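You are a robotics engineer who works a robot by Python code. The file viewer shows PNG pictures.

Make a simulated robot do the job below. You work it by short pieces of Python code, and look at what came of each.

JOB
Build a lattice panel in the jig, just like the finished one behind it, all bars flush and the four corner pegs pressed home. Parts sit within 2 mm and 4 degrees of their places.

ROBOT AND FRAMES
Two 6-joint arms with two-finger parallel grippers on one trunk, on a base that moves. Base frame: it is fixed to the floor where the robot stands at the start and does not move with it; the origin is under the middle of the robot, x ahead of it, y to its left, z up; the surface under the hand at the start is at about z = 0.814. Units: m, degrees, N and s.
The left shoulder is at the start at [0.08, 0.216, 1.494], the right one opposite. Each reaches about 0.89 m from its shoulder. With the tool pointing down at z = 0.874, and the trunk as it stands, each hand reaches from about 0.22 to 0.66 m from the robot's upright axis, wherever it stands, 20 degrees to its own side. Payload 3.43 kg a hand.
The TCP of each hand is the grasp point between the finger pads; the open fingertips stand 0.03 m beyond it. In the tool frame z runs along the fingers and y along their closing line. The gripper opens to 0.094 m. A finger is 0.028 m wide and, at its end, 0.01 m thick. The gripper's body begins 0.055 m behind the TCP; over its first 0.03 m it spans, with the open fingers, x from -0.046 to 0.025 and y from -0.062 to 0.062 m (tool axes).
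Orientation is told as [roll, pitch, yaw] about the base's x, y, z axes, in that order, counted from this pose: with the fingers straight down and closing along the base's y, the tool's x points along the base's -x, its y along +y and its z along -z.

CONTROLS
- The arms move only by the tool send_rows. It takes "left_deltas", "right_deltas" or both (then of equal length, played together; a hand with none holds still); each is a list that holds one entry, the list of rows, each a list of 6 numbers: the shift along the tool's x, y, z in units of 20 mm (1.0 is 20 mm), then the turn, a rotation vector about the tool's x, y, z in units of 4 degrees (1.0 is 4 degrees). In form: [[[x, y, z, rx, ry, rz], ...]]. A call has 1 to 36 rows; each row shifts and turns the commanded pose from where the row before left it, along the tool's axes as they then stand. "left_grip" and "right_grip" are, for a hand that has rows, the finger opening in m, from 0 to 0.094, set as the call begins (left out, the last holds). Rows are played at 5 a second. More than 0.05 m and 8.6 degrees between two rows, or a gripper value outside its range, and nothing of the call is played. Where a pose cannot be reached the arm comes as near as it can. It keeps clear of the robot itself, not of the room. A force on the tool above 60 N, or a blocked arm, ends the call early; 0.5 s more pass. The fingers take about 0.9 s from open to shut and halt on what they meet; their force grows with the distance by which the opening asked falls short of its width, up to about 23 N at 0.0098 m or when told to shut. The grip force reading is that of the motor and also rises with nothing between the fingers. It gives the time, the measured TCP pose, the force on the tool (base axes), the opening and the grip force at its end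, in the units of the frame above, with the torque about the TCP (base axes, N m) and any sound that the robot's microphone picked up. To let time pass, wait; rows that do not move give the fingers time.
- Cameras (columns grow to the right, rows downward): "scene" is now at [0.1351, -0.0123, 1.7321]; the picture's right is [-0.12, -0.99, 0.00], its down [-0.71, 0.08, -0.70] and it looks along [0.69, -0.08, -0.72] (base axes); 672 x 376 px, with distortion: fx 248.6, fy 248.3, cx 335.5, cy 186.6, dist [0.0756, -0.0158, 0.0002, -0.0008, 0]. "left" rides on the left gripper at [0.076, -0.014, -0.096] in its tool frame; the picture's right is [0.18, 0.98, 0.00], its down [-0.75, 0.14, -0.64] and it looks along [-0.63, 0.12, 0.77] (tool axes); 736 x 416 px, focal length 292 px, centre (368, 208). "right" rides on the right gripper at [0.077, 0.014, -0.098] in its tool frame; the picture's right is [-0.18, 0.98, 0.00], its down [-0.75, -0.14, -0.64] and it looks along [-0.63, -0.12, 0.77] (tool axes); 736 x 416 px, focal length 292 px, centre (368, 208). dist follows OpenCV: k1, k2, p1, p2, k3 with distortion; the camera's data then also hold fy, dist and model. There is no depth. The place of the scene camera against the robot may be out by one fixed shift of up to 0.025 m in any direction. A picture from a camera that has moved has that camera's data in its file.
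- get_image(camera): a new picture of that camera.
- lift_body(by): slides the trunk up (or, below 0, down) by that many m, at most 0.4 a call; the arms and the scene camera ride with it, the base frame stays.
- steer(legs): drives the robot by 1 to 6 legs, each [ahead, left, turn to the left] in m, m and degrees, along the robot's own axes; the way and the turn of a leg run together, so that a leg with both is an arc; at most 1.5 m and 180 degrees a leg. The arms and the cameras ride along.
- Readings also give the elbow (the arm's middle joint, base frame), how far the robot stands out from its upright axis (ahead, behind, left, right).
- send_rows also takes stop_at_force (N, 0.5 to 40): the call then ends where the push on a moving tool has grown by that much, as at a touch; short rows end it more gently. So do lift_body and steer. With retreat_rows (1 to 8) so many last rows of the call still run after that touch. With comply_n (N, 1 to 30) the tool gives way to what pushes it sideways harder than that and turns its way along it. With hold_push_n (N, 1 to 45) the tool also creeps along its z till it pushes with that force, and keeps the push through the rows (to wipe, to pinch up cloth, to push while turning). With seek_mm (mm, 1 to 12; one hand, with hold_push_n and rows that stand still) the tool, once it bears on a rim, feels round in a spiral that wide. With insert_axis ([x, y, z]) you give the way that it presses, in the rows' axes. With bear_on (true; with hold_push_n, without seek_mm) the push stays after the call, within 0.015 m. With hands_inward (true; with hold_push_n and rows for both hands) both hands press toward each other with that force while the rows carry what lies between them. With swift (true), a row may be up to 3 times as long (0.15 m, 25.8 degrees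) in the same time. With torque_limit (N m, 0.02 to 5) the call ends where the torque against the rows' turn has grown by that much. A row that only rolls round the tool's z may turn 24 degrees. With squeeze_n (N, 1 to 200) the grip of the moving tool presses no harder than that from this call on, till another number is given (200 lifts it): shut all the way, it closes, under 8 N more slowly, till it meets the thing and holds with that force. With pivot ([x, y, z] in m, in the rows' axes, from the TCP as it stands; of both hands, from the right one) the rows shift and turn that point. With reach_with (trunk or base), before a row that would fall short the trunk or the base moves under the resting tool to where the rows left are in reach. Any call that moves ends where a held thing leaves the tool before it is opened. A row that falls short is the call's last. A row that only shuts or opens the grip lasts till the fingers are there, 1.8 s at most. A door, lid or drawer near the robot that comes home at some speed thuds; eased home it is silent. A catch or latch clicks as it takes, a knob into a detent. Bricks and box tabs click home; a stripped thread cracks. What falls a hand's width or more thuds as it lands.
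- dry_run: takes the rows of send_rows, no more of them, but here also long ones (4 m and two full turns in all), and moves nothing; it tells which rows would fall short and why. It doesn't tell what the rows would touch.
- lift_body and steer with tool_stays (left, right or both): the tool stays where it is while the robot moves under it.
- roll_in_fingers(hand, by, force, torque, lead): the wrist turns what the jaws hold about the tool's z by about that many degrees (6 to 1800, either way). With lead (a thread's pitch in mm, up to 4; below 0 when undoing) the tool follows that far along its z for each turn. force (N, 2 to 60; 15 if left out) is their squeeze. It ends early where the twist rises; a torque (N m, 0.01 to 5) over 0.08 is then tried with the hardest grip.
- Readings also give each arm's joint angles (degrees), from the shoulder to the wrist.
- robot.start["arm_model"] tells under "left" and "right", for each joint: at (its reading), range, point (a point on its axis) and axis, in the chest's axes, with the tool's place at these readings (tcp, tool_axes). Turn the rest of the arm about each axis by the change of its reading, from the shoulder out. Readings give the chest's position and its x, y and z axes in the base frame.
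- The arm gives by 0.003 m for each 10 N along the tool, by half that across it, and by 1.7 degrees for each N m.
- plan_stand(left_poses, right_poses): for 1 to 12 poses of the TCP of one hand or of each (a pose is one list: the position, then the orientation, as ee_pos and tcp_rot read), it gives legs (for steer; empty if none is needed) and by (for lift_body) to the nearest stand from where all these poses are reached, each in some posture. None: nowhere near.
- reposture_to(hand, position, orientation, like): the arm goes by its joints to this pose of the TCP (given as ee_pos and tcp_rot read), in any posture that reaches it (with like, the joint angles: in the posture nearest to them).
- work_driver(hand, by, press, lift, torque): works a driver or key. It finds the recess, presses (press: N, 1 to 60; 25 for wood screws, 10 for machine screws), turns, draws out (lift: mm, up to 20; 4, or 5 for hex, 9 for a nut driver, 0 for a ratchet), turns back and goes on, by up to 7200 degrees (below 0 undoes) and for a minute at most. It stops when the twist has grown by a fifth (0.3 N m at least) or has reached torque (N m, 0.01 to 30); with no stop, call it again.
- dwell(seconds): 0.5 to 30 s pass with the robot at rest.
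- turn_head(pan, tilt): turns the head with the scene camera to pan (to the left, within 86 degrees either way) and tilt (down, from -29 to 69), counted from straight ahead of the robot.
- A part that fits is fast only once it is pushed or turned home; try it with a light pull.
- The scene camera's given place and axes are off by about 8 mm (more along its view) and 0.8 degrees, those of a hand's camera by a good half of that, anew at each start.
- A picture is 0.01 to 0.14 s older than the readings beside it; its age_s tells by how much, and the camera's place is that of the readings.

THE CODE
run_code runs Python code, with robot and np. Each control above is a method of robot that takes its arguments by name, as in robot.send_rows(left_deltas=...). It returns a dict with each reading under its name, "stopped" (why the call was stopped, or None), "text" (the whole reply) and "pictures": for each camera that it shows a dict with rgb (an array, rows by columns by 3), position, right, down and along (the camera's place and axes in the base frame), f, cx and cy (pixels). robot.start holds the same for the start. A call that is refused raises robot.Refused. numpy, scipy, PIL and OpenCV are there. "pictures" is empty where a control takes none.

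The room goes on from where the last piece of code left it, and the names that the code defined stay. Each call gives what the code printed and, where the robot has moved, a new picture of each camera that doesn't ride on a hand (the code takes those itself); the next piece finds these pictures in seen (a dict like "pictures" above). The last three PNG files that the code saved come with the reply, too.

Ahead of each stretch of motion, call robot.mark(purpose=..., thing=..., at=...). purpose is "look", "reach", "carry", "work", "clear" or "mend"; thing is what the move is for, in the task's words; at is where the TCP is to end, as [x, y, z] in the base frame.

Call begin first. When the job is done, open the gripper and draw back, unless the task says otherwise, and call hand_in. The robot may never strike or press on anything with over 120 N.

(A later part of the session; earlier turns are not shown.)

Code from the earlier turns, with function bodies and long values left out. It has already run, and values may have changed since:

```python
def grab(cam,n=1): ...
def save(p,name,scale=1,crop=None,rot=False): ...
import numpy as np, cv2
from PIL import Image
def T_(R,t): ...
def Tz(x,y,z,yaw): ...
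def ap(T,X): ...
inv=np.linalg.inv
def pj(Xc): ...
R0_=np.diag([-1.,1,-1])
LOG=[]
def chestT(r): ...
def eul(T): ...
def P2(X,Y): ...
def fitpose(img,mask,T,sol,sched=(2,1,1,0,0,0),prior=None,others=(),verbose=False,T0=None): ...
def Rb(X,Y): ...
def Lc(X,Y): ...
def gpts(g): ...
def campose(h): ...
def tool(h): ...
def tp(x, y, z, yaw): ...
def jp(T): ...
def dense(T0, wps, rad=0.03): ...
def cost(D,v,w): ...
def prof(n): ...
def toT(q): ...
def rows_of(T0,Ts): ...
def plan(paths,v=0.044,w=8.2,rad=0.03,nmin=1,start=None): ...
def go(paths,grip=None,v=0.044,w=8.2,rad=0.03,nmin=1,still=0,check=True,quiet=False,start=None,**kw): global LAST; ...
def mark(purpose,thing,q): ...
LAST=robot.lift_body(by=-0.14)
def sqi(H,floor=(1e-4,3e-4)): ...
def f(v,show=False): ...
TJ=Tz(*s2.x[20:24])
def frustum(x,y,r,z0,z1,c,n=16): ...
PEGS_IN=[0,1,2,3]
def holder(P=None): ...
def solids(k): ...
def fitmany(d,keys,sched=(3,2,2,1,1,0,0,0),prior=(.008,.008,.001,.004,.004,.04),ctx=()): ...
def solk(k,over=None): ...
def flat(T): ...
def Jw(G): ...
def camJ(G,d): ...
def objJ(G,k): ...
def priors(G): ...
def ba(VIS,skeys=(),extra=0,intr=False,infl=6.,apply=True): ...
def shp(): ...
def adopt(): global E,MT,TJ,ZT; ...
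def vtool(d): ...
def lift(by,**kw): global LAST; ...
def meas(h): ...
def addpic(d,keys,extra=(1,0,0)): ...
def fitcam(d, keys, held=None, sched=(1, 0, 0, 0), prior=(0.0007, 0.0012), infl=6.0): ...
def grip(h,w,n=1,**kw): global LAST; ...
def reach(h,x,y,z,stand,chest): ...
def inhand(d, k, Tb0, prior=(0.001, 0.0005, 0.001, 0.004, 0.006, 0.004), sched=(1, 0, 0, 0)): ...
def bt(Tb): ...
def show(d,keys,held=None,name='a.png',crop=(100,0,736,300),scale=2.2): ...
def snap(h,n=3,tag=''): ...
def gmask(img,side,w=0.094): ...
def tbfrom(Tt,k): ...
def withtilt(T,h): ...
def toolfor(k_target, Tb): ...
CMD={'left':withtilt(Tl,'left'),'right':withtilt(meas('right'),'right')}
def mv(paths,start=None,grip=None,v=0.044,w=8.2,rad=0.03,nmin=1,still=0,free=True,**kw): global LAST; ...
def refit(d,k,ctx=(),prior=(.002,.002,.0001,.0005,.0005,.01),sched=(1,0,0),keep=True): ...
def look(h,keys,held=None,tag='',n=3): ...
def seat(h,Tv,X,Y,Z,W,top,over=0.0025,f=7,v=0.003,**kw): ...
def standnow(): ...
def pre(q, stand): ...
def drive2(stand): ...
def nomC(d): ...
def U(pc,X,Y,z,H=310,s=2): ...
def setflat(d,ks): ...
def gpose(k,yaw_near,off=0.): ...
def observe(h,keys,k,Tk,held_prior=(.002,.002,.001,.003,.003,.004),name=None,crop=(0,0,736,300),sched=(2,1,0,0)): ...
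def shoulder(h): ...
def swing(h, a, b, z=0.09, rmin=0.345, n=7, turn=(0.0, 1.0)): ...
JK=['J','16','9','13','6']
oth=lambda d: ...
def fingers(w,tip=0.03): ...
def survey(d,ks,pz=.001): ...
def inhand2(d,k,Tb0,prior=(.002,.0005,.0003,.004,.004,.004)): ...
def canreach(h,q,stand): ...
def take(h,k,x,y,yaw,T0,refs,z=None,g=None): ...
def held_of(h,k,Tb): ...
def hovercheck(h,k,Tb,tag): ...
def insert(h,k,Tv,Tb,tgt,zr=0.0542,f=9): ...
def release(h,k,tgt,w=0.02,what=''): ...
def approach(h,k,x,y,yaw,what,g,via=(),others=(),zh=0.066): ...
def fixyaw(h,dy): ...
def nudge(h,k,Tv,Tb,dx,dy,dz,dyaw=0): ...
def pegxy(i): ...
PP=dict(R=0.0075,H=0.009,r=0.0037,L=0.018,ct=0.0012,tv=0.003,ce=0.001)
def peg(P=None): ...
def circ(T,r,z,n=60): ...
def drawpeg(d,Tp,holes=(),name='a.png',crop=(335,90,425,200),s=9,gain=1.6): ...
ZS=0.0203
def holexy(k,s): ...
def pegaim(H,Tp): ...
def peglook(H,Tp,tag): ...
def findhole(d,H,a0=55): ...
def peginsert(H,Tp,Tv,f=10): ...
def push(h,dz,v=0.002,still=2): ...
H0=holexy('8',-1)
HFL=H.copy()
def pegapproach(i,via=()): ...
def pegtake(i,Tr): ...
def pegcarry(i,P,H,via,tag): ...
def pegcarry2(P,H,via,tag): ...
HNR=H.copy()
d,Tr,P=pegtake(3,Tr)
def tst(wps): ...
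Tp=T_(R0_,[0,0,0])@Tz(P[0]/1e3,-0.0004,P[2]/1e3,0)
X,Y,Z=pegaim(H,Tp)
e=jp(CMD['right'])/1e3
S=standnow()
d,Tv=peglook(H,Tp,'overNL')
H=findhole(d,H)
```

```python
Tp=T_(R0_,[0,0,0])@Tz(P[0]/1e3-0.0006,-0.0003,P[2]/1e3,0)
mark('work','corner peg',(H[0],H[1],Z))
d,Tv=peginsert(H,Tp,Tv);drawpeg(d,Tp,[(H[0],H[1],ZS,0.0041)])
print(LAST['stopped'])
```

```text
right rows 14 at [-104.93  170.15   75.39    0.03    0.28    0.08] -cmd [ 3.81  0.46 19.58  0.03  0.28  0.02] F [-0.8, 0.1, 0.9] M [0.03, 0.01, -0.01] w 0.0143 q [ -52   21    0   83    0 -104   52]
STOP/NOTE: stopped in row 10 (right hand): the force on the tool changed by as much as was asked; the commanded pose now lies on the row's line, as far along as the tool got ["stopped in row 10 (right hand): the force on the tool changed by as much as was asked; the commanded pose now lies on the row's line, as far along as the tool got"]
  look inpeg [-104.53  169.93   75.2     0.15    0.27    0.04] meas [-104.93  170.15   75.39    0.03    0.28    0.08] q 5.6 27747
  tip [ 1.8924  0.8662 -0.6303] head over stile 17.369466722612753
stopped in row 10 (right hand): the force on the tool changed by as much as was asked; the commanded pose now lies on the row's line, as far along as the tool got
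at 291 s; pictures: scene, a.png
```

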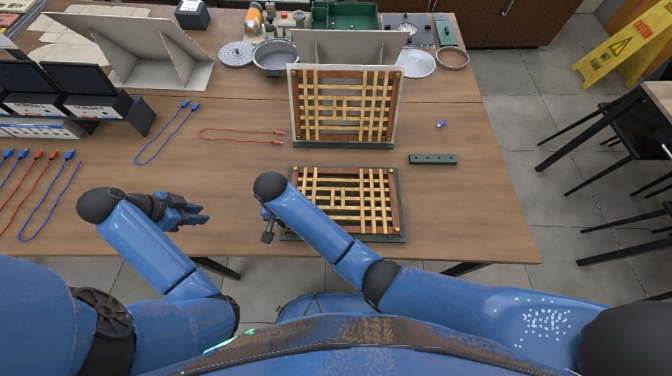

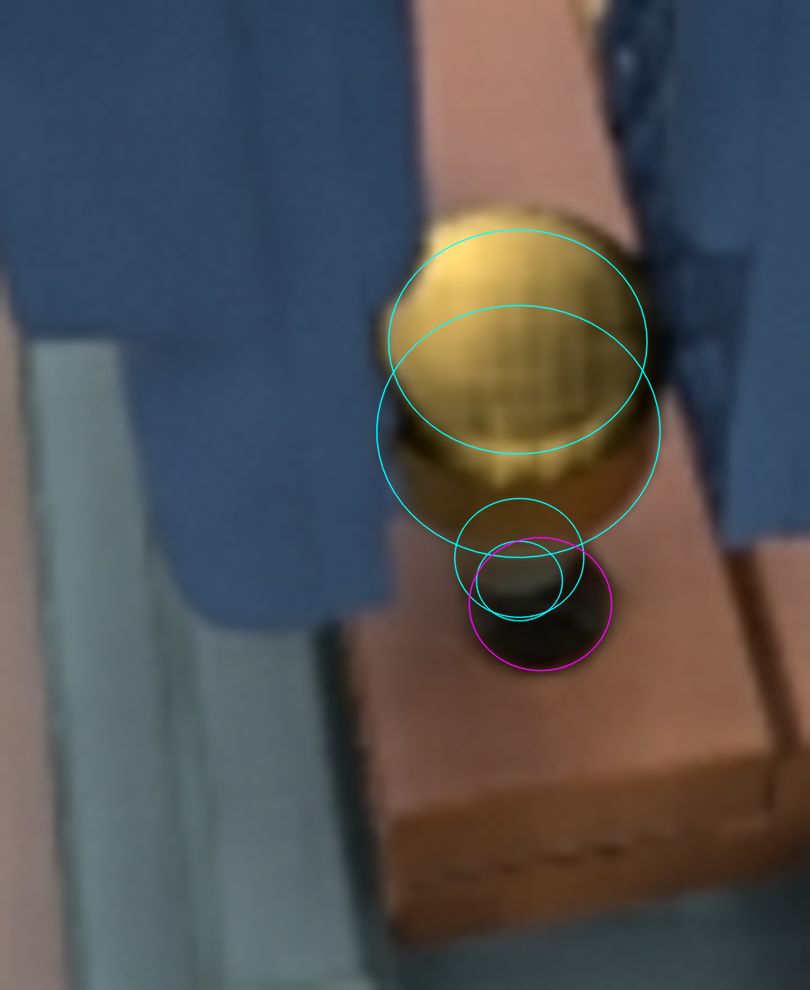

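```python
print(LAST['text'])
dl,Tl=look('left',JK,tag='obsNL')
u=pj(ap(inv(dl['C']),[H[0],H[1],ZS+0.012]));print(u)
u=np.ravel(u);cr=(int(u[0])-40,int(u[1])-40,int(u[0])+40,int(u[1])+40)
save(dl['img'],'b.png',2)
save(np.clip(dl['img']*1.5,0,255),'c.png',11,cr)
save(np.clip(d['img']*2.2,0,255),'a.png',11,(340,95,420,175))
```

```text
time: 290.7
left_ee_pos: [0.623, 0.1153, 0.9206]
left_tcp_rot: [0.3, -25.2, -65.0]
left_force: [0.2, -0.1, -0.1]
left_ft_torque: [0.03, -0.01, 0.03]
left_gripper_width: 0.03
left_grip_force: 0.0
left_joint angles: [47.9, 1.8, 0.0, 111.0, 27.5, -113.6, -86.8]
left_elbow: [0.3324, 0.0277, 1.0144]
right_ee_pos: [0.5566, -0.1245, 0.8862]
right_tcp_rot: [-0.1, 0.2, -14.9]
right_force: [-0.8, 0.1, 0.9]
right_ft_torque: [0.03, 0.01, -0.01]
right_gripper_width: 0.0143
right_grip_force: 22.9
right_joint angles: [-52.2, 20.6, 0.0, 83.1, 0.3, -103.8, 52.0]
right_elbow: [0.306, -0.315, 1.0521]
right joints allow a turn about the tool's z of: [120.0, -220.0]
trunk travel left (down, up): [-0.71, 0.13]
robot x, y, heading: [0.1494, -0.1904, -15.0]
stands out: [0.428, 0.406, 0.543, 0.345]
chest position: [0.1548, -0.1854, 1.3785]
chest axes: [[0.9655, -0.2602, -0.0004], [0.2602, 0.9655, -0.0003], [0.0004, 0.0002, 1.0]]
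head pan, tilt: [0.0, 61.9]
stopped in row 10 (right hand): the force on the tool changed by as much as was asked; the commanded pose now lies on the row's line, as far along as the tool got
  look obsNL [-102.14  422.28  108.84    0.25  -25.26  -50.02] meas [-102.02  420.47  109.72    0.28  -25.17  -50.01] q 8.8 9737
[186.9805 193.0167]
at 291 s; pictures: b.png, c.png, a.png
```

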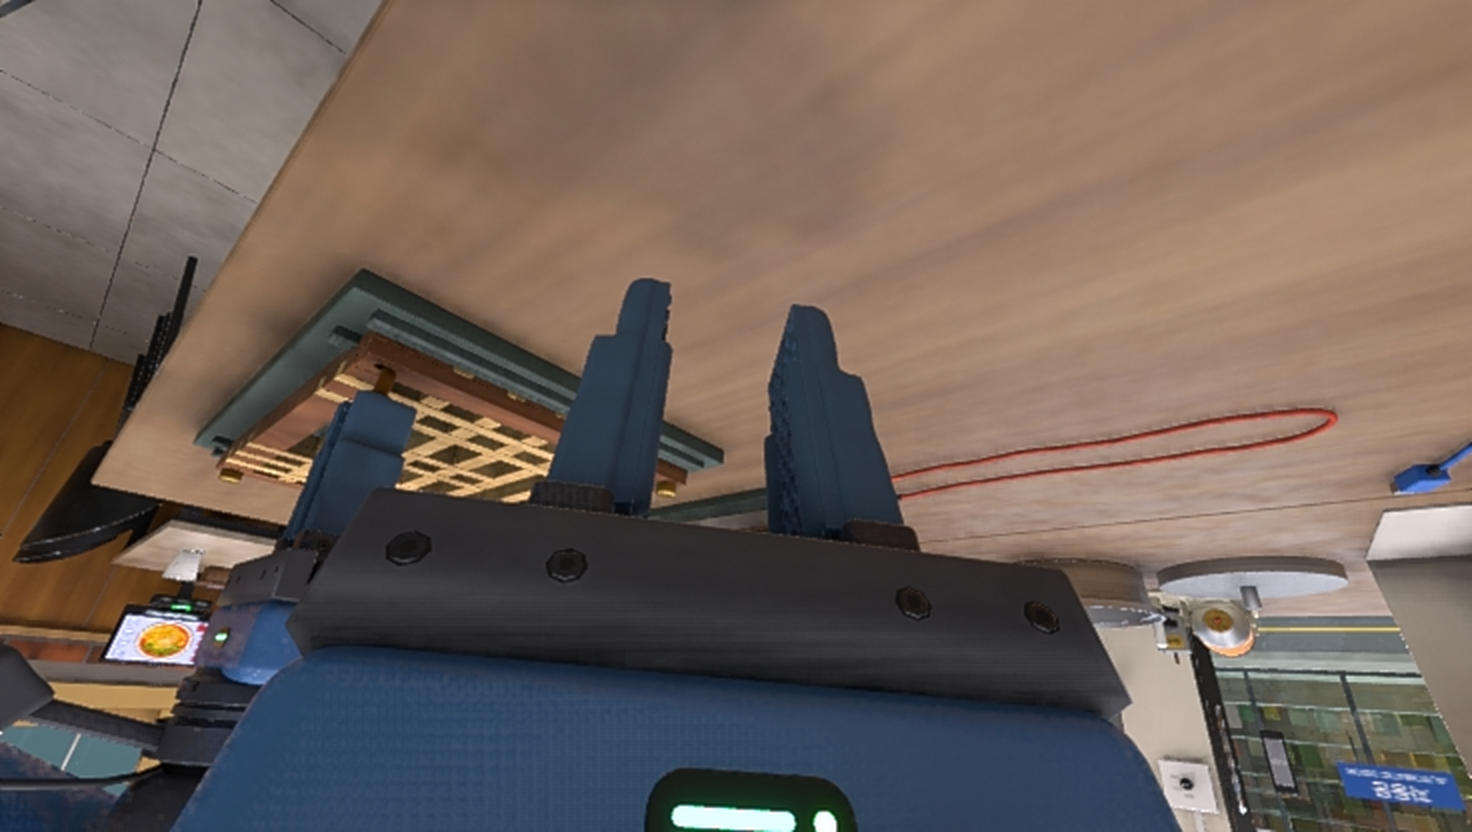

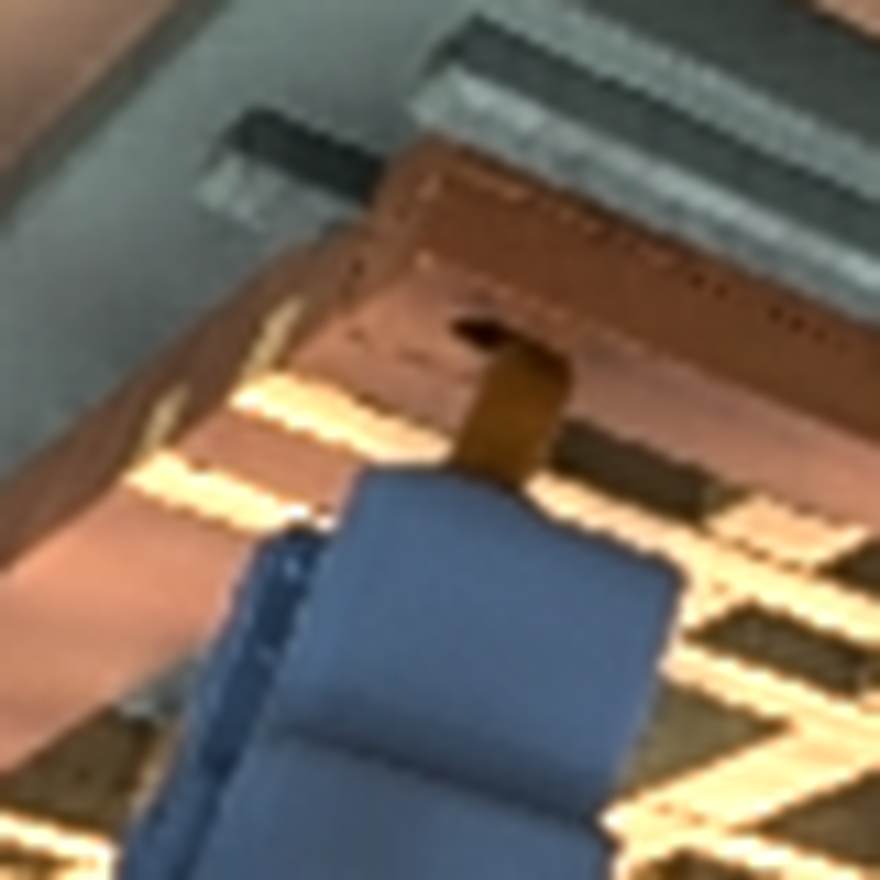

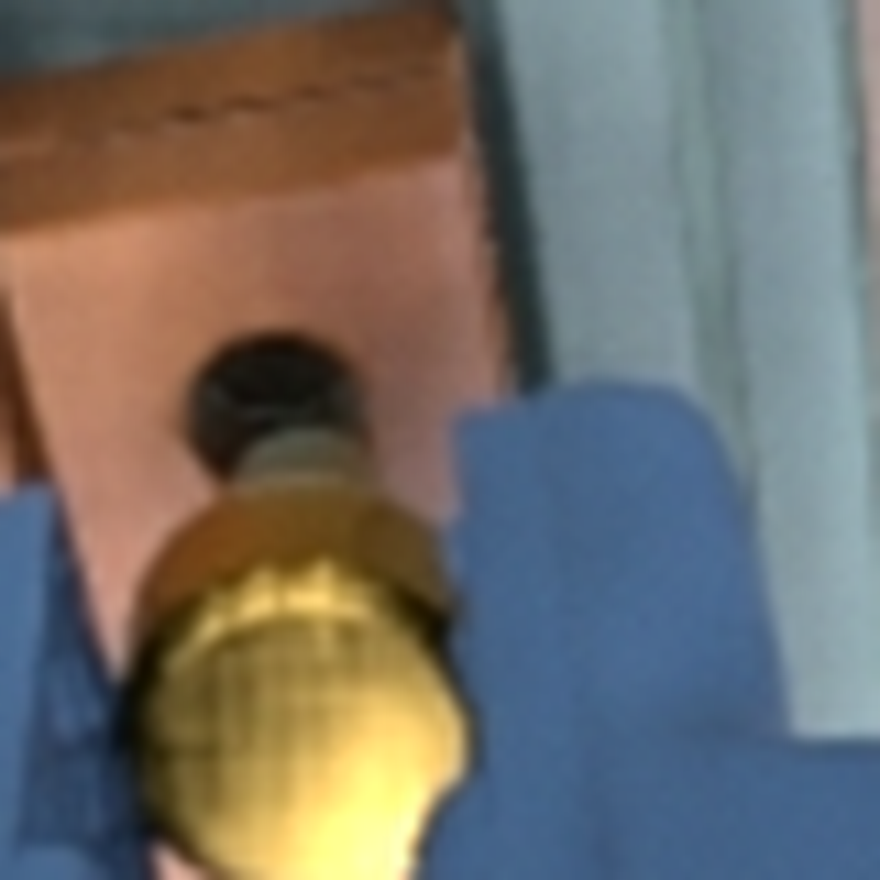

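```python
from scipy.spatial.transform import Rotation as Rot_
def pegT(x,y,z,pit,rol=0):
    # pose of head underside in the upright hand frame (mm), pitch about head centre
    A=np.eye(4);A[:3,3]=np.array([x,y,z+5])/1e3;A[:3,:3]=Rot_.from_euler('xy',[rol,pit],degrees=True).as_matrix()
    return T_(R0_,[0,0,0])@A@Tz(0,0,-0.005,0)
def drawpeg2(dd,A,crop,s=11,gain=1.5,holes=()):
    x0,y0,x1,y1=crop;im=np.array(Image.fromarray(np.clip(dd['img'][y0:y1,x0:x1]*gain,0,255).astype(np.uint8)).resize(((x1-x0)*s,(y1-y0)*s),Image.BICUBIC))
    def pl(u,col): cv2.polylines(im,[np.round(((u-[x0,y0])+.5)*s*16-8).astype(np.int32)],False,col,1,cv2.LINE_AA,4)
    T=inv(dd['C'])@A
    pts=np.vstack([circ(T,PP['r'],0),circ(T,PP['r'],-PP['L']+PP['tv']),circ(T,PP['r']-PP['ct'],-PP['L'])]);hull=cv2.convexHull(pts.astype(np.float32))[:,0];pl(np.vstack([hull,hull[:1]]),(0,255,255))
    pts=np.vstack([circ(T,PP['R'],0),circ(T,PP['R'],0.009),circ(T,PP['R']-0.001,0.010)]);hull=cv2.convexHull(pts.astype(np.float32))[:,0];pl(np.vstack([hull,hull[:1]]),(0,255,0));pl(circ(T,PP['R']-0.001,0.010),(0,255,0))
    for (hx,hy,hz,hr) in holes: pl(circ(inv(dd['C'])@Tz(hx,hy,hz,0),hr,0),(255,0,255))
    return im[::-1,::-1]
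rows=[]
for pit,dz in((0,0),(-4,0.3),(-7,0.5)):
    A=inv(TJ)@Tv@pegT(P[0]-0.6,-0.3,P[2]+dz,pit);print(pit,(ap(A,[0,0,-0.018])-[H[0],H[1],ZS])*1e3)
    a=drawpeg2(dl,A,(172,175,206,209),14,holes=[(H[0],H[1],ZS,0.0041)]);b=drawpeg2(d,A,(350,120,400,185),9,2.0,holes=[(H[0],H[1],ZS,0.0041)])
    b=np.pad(b,((0,0),(0,a.shape[1]-b.shape[1]),(0,0)));rows.append(np.vstack([a,b]))
Image.fromarray(np.hstack(rows)).save('a.png')
```

```text
0 [ 1.8924  0.8662 -0.6303]
-4 [ 3.4985  0.8663 -0.2819]
-7 [4.6986 0.8662 0.0278]
at 291 s; pictures: a.png
```

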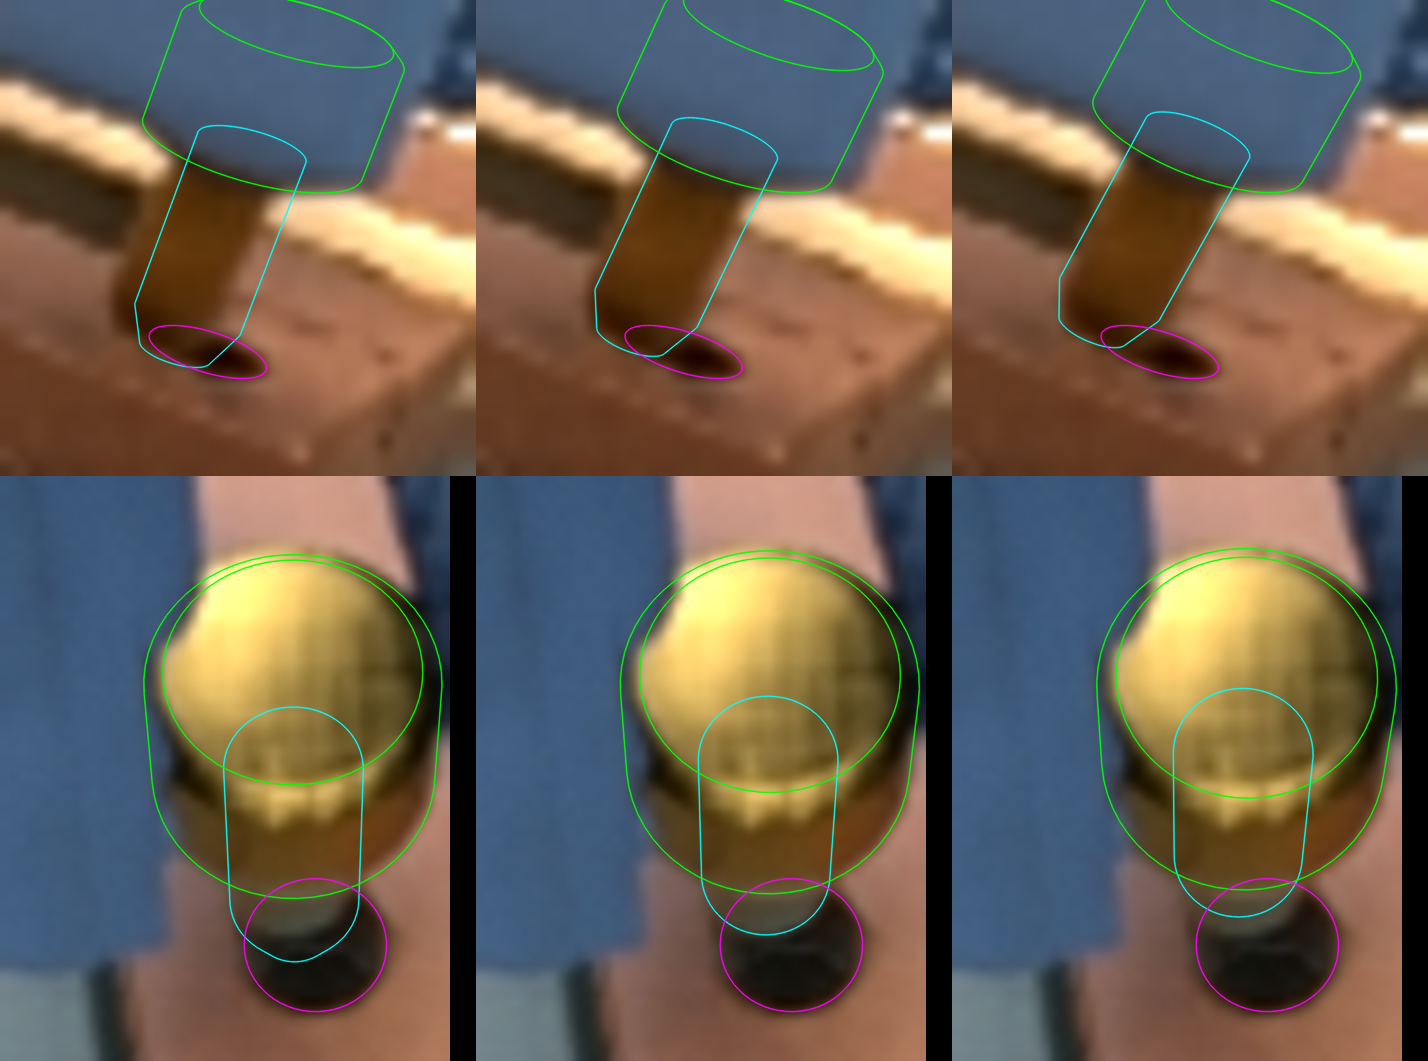

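```python
Tp=pegT(P[0]-0.6,-0.3,P[2]+0.4,-4.7)
A=inv(TJ)@Tv@Tp;tip=ap(A,[0,0,-PP['L']]);e=jp(Tv)/1e3;X=e[0]+H[0]-tip[0];Y=e[1]+H[1]-tip[1];print(X,Y,e[:3])
mark('mend','corner peg',(X,Y,e[2]+0.003))
mv({'right':[(e[0],e[1],e[2]+0.003,0),(X,Y,e[2]+0.003,0)]},start={'right':Tv},v=0.004,rad=0.002,free=False)
d,Tv=peglook(H,Tp,'overNL2');dl,Tl=look('left',JK,tag='obsNL')
def two(Tp):
    A=inv(TJ)@Tv@Tp
    a=drawpeg2(dl,A,(170,173,208,211),16,holes=[(H[0],H[1],ZS,0.0041)]);b=drawpeg2(d,A,(345,116,405,192),8,2.0,holes=[(H[0],H[1],ZS,0.0041)])
    Image.fromarray(np.hstack([a,b])).save('a.png')
two(Tp)
```

```text
-0.10830925695534085 0.16906384181309703 [-0.1045  0.1699  0.0752]
right rows 2 at [-108.94  167.16   78.9     0.17   -0.29    0.07] -cmd [-0.23 -2.12  0.51  0.17 -0.29  0.03] F [0.1, -0.1, -0.8] M [0.02, 0.03, -0.03] w 0.0143 q [ -53   20    0   85    0 -104   52]
  look overNL2 [-108.94  167.75   77.91    0.18   -0.39    0.  ] meas [-108.94  167.16   78.9     0.17   -0.29    0.07] q 5.8 27600
  tip [ 0.0036 -1.2832  2.5489] head over stile 20.47788518233943
  look obsNL [-102.47  422.    109.33    0.31  -25.27  -50.07] meas [-102.42  420.25  110.13    0.3   -25.18  -50.03] q 8.9 9746
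at 291 s; pictures: scene, a.png
```

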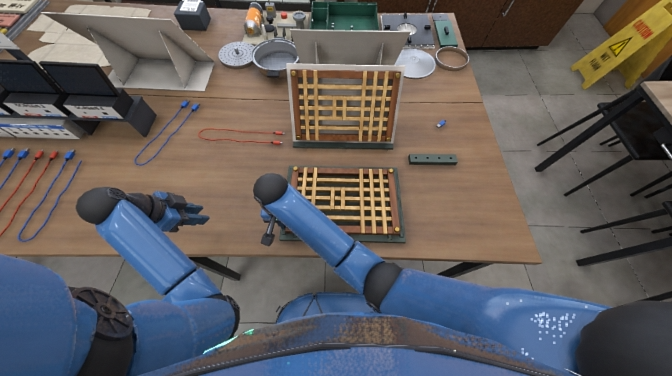

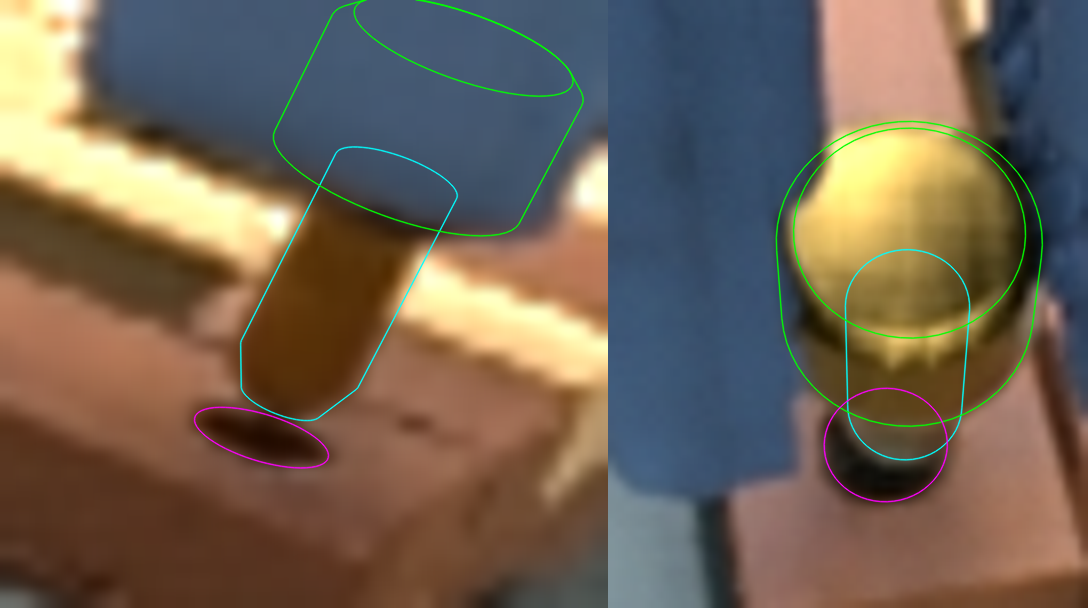

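```python
e=jp(Tv)/1e3
mark('mend','corner peg',(e[0],e[1],e[2]-0.008))
mv({'right':[(e[0]-0.0001,e[1]+0.0006,e[2]-0.001,0),(e[0],e[1]+0.0006,e[2]-0.008,0)]},start={'right':Tv},v=0.002,rad=0.0005,stop_at_force=4)
d,Tv=peglook(H,Tp,'inNL');dl,Tl=look('left',JK,tag='obsNL');two(Tp)
```

```text
right rows 5 at [-109.36  168.52   71.01    0.15   -0.29    0.06] -cmd [-0.65 -1.36  0.62  0.15 -0.29  0.02] F [0.3, 0.5, 0.8] M [0.04, -0.01, 0.01] w 0.0143 q [ -53   20    0   84    0 -103   52]
  look inNL [-109.11  168.52   70.97    0.28   -0.41    0.04] meas [-109.36  168.52   71.01    0.15   -0.29    0.06] q 5.8 26488
  tip [-0.1481 -0.416  -4.3892] head over stile 13.539112830154375
  look obsNL [-102.58  422.11  109.26    0.3   -25.27  -50.06] meas [-102.34  420.38  109.93    0.3   -25.18  -50.02] q 8.4 9446
at 293 s; pictures: scene, a.png
```

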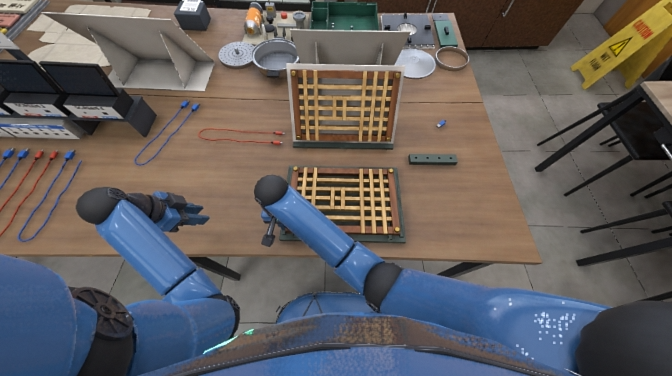

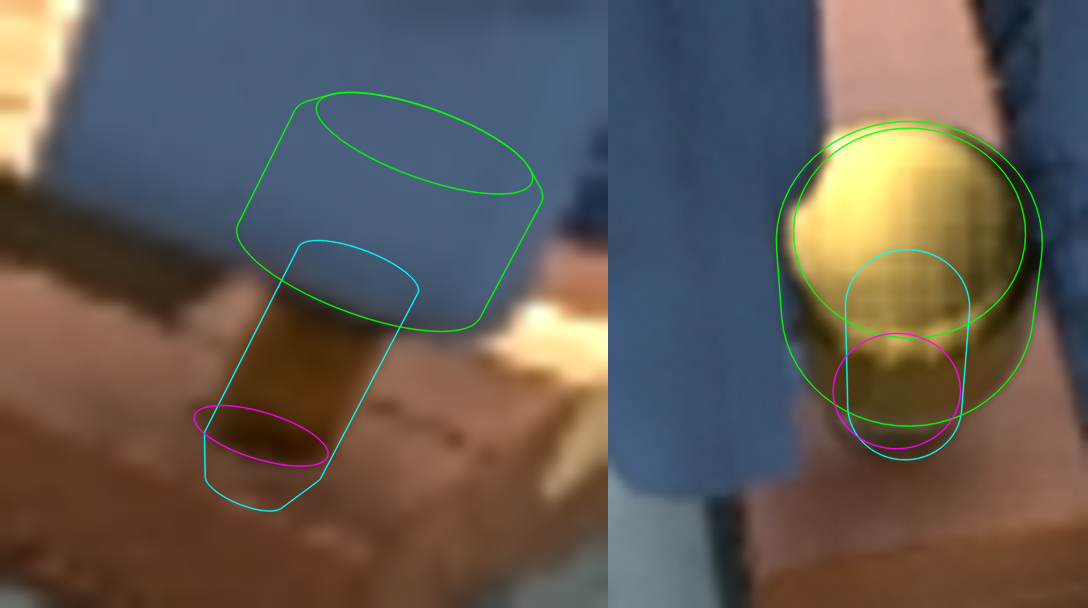

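```python
e=jp(Tv)/1e3
A=inv(TJ)@Tv@Tp;hc=ap(A,[0,0,0.005]);dx,dy=H-hc[:2];print(dx,dy)
mark('work','corner peg',(e[0]+dx,e[1]+dy,e[2]-0.0135))
mv({'right':[(e[0]+0.8*dx,e[1]+0.8*dy,e[2]-0.008,0),(e[0]+dx*0.9,e[1]+dy*0.8,e[2]-0.014,0)]},start={'right':Tv},v=0.003,rad=0.002,stop_at_force=10)
st=LAST['stopped']
Tp=pegT(P[0]-0.6,-0.3,P[2]+0.4,-1)
d,Tv=peglook(H,Tp,'inNL');dl,Tl=look('left',JK,tag='obsNL');two(Tp)
```

```text
0.0021949009054469254 0.0005295763727551361
right rows 7 at [-106.85  168.88   60.52    0.04   -0.2     0.09] -cmd [-0.11 -1.43  4.13  0.04 -0.2   0.09] F [-0.6, -0.2, -1.2] M [-0.03, -0.04, 0.02] w 0.0143 q [ -52   20    0   81    0 -101   52]
STOP/NOTE: stopped in row 7 (right hand): the force on the tool changed by as much as was asked; the commanded pose now lies on the row's line, as far along as the tool got ["stopped in row 7 (right hand): the force on the tool changed by as much as was asked; the commanded pose now lies on the row's line, as far along as the tool got"]
  look inNL [-106.66  168.8    61.14    0.07   -0.37    0.06] meas [-106.85  168.88   60.52    0.04   -0.2     0.09] q 6.1 25971
  tip [  0.7878  -0.3334 -14.2962] head over stile 3.698630954737242
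  look obsNL [-102.76  421.83  109.34    0.31  -25.27  -50.05] meas [-102.4   420.21  110.12    0.31  -25.17  -50.03] q 8.5 9176
at 295 s; pictures: scene, a.png
```

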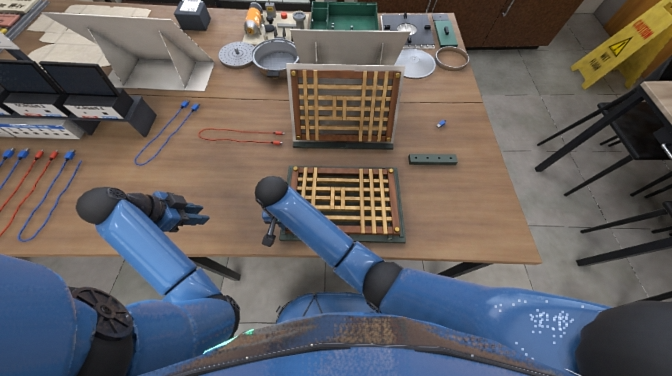

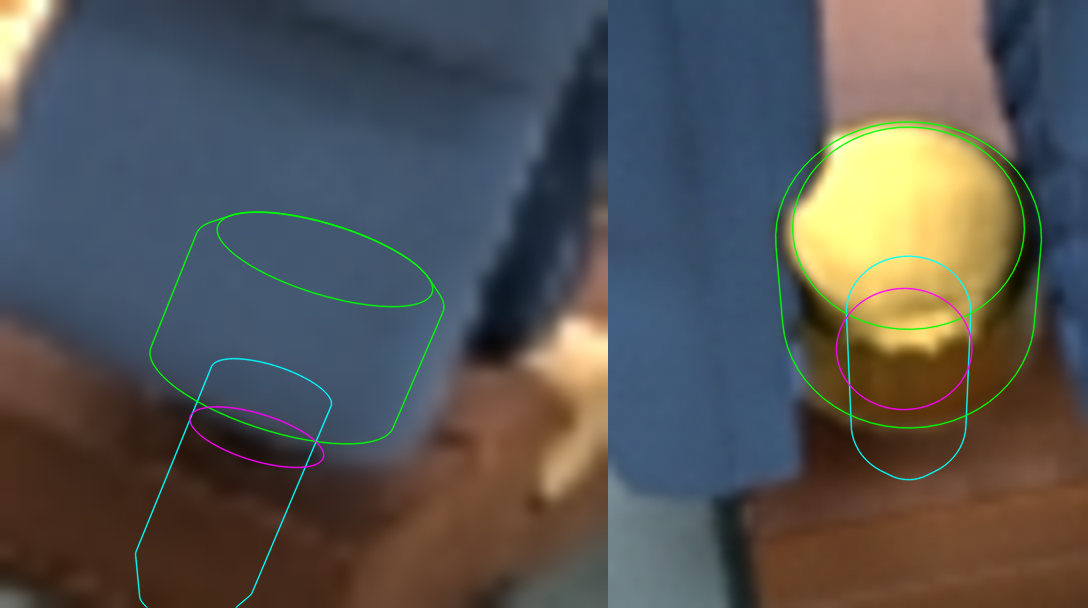

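```python
push('right',0.0105)
d,Tv=peglook(H,Tp,'home');drawpeg(d,inv(Tv)@TJ@Tz(H[0],H[1],ZS,0),[])
```

```text
right rows 9 at [-106.84  168.63   57.79    0.04   -0.37    0.12] -cmd [ 0.01 -0.25  7.77  0.   -0.17  0.03] F [-3.0, -2.4, 13.7] M [-0.15, 0.15, 0.01] w 0.0143 q [ -52   20    0   81    0 -100   52]
STOP/NOTE: None ['heard: snap']
  mean [-3.34, -2.94, 12.72]
  look home [-106.88  168.82   57.8     0.11   -0.44    0.07] meas [-106.84  168.63   57.79    0.04   -0.37    0.12] q 5.5 25353
  tip [  0.6349  -0.2765 -17.6368] head over stile 0.35749389244143365
at 297 s; pictures: scene, a.png
```

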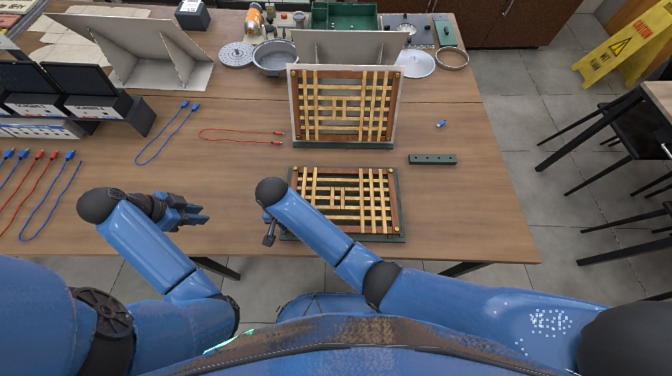

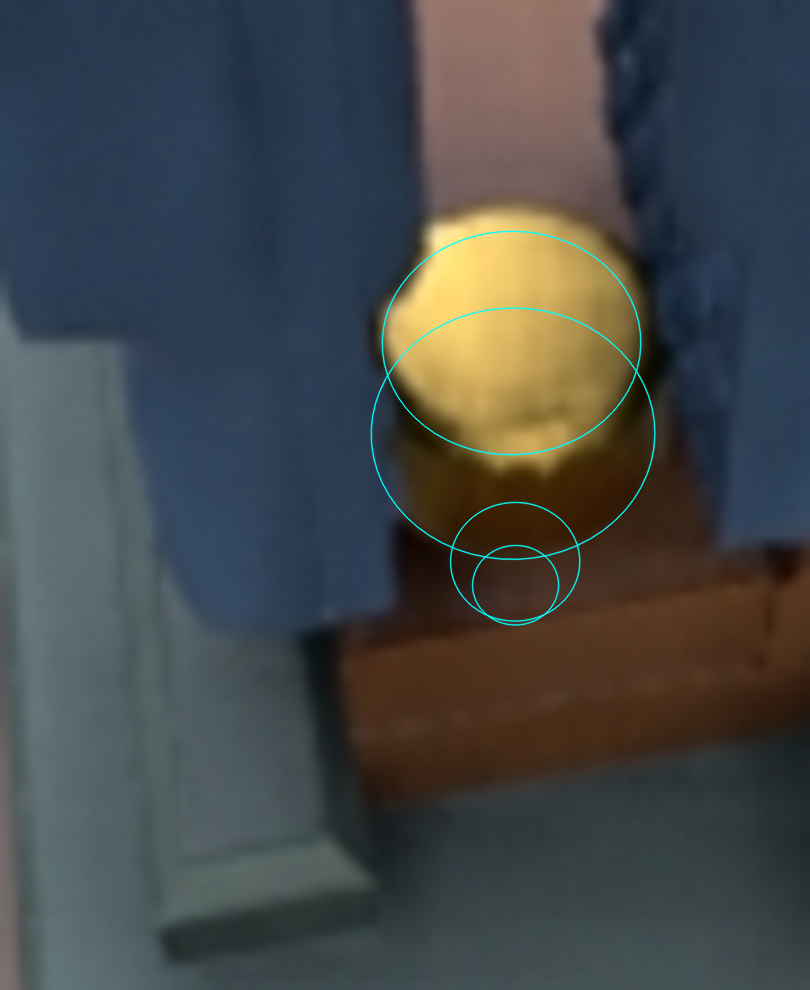

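```python
mark('clear','corner peg',(-0.107,0.169,0.098))
push('right',-0.0072,v=0.004,still=0)
grip('right',0.03)
d,Tv=look('right',JK,tag='rel3');drawpeg(d,inv(Tv)@TJ@Tz(H[0],H[1],ZS,0),[],name='c.png');HNL=H.copy()
e=jp(CMD['right'])/1e3
W=[(e[0],e[1],0.098,0),(-0.10,-0.1,0.10,15,0,-8),(-0.104,-0.40,0.11,50,0,-25)]
print(tst(W))
```

```text
right rows 2 at [-106.84  168.62   57.87    0.05   -0.26    0.09] -cmd [ 0.01 -0.26  0.65  0.01 -0.06  0.  ] F [-1.6, -1.5, 1.2] M [-0.03, 0.02, -0.02] w 0.0143 q [ -52   20    0   81    0 -101   52]
  mean None
grip right 0.0303 0.1 F [0.0, -0.6, 0.4] M [-0.02, -0.01, 0.0] None 
  look rel3 [-106.63  169.07   57.9     0.07   -0.29    0.03] meas [-106.45  169.45   57.9     0.02   -0.23    0.05] q 5.9 26141
every row is in reach
at 298 s; pictures: scene, c.png
```

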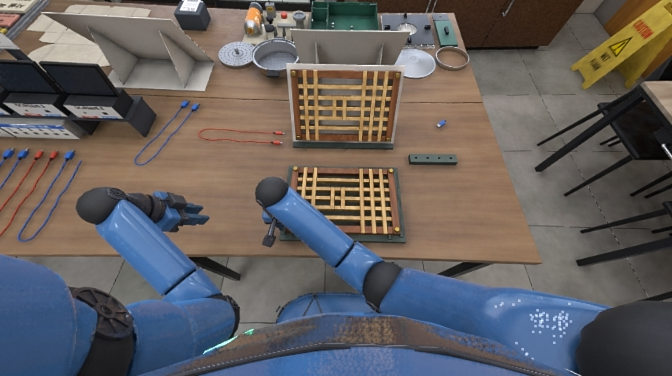

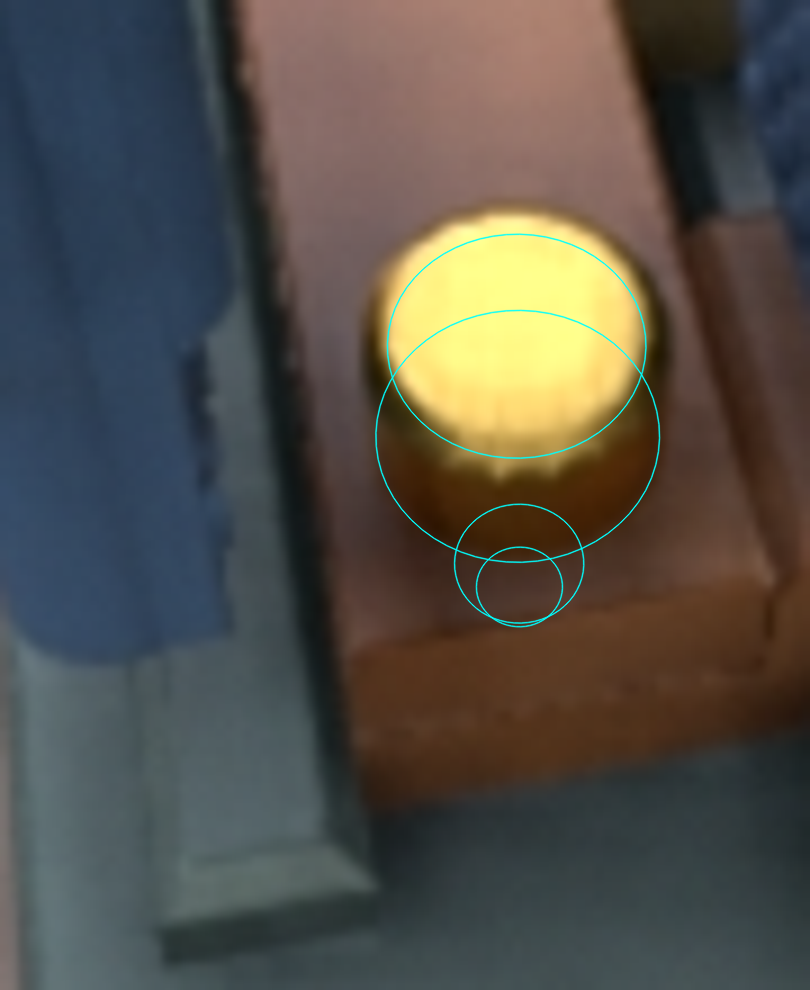

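```python
mark('clear','lattice panel',(-0.104,-0.38,0.11))
W=[(e[0],e[1],0.098,0),(-0.10,-0.1,0.105,20,0,-10),(-0.104,-0.38,0.11,50,0,-25)]
R=plan({'right':W},0.044,8.2,0.03,1,{'right':CMD['right']})['right']
t=robot.dry_run(right_deltas=[R])['text'];print(t,len(R));assert t.strip()=='every row is in reach'
LAST=robot.send_rows(right_deltas=[R],left_deltas=[[[0.]*6]*len(R)],right_grip=0.08,left_grip=0.08);LOG.append(LAST)
print(LAST['text']);CMD['right']=meas('right')
dr,Tr=look('right',JK,tag='final');dl,Tl=look('left',JK,tag='final')
show(dr,[],None,'a.png');show(dl,[],None,'b.png')
```

```text
every row is in reach 15
time: 301.9
left_ee_pos: [0.6238, 0.1155, 0.9215]
left_tcp_rot: [0.2, -25.2, -65.0]
left_force: [1.2, -0.4, 0.0]
left_ft_torque: [0.0, -0.01, 0.03]
left_gripper_width: 0.0806
left_grip_force: 0.1
left_joint angles: [48.0, 1.9, 0.0, 110.8, 27.5, -113.7, -86.8]
left_elbow: [0.3324, 0.0277, 1.0144]
right_ee_pos: [0.4135, -0.6562, 0.9222]
right_tcp_rot: [0.2, -24.9, 34.8]
right_force: [-0.4, -0.1, 1.7]
right_ft_torque: [-0.02, 0.0, 0.01]
right_gripper_width: 0.0798
right_grip_force: 0.1
right_joint angles: [44.8, -1.1, 0.0, 114.6, 27.2, -113.3, -83.7]
right_elbow: [0.1908, -0.4393, 1.0134]
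left joints allow a turn about the tool's z of: [80.0, -250.0]
right joints allow a turn about the tool's z of: [250.0, -80.0]
trunk travel left (down, up): [-0.71, 0.13]
robot x, y, heading: [0.1493, -0.1905, -15.0]
stands out: [0.43, 0.406, 0.543, 0.515]
chest position: [0.1533, -0.1857, 1.3789]
chest axes: [[0.9655, -0.2604, -0.0002], [0.2604, 0.9655, 0.0], [0.0002, -0.0001, 1.0]]
head pan, tilt: [0.0, 61.9]
  look final [-105.4  -381.85  110.84    0.28  -24.89   49.7 ] meas [-104.11 -380.09  111.53    0.25  -24.88   49.72] q 5.9 10042
  look final [-102.08  422.11  109.52    0.2   -25.24  -50.02] meas [-101.55  420.72  110.37    0.21  -25.18  -50.  ] q 9.2 8958
at 302 s; pictures: scene, a.png, b.png
```

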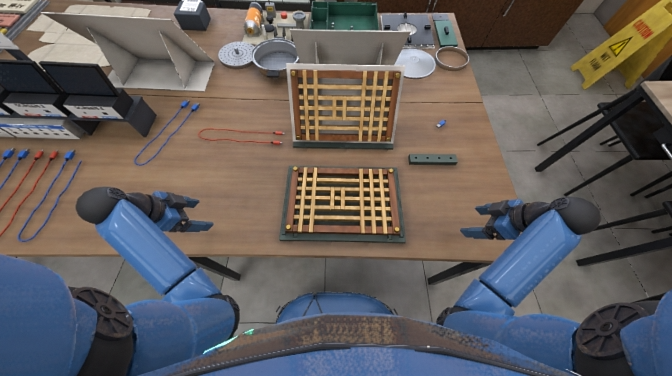

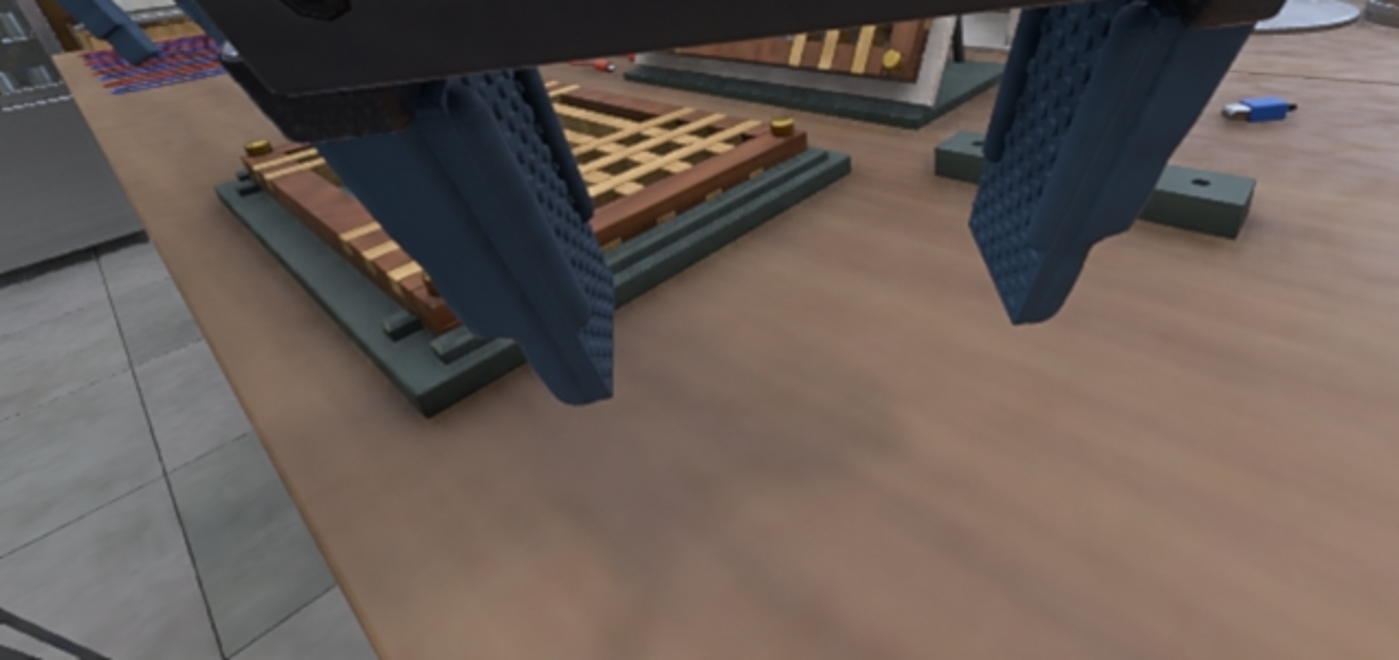

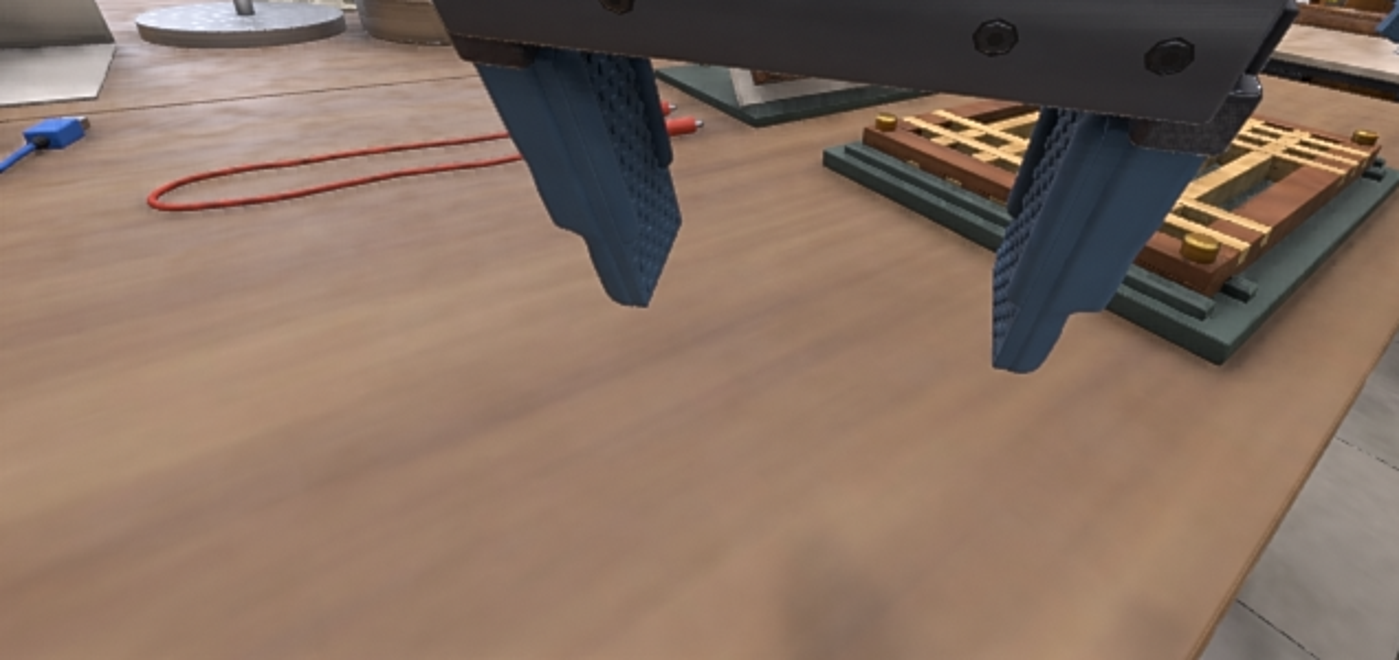

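```python
HS={'FR':H0+np.array([0.0003,-0.0005]),'FL':HFL+np.array([0.0003,0.0004]),'NR':HNR,'NL':HNL}
ims=[]
for dd,k in ((dl,'NL'),(dl,'FL'),(dl,'NR'),(dr,'FR'),(dr,'NL')):
    A=Tz(*HS[k],ZS,0);u=np.ravel(pj(ap(inv(dd['C']),[*HS[k],ZS+0.004]))).round().astype(int)
    ims.append(drawpeg2(dd,A,(u[0]-16,u[1]-16,u[0]+16,u[1]+16),12,1.6))
ims.append(np.zeros_like(ims[0]))
Image.fromarray(np.vstack([np.hstack(ims[:3]),np.hstack(ims[3:])])).save('a.png')
g=grab('scene',6);print(type(g), g.keys() if isinstance(g,dict) else getattr(g,'shape',None))
img=g['img'] if isinstance(g,dict) and 'img' in g else (g['rgb'] if isinstance(g,dict) else g[0] if isinstance(g,tuple) else g)
Image.fromarray(np.clip(img[55:250,265:420],0,255).astype(np.uint8)).resize((155*6,195*6),Image.BICUBIC).save('b.png')
show(dl,JK,None,'c.png',(0,140,320,260),4)
```

```text
<class 'dict'> dict_keys(['position', 'right', 'down', 'along', 'f', 'cx', 'cy', 'fy', 'dist', 'model', 'age_s', 'rgb'])
at 302 s; pictures: a.png, b.png, c.png
```

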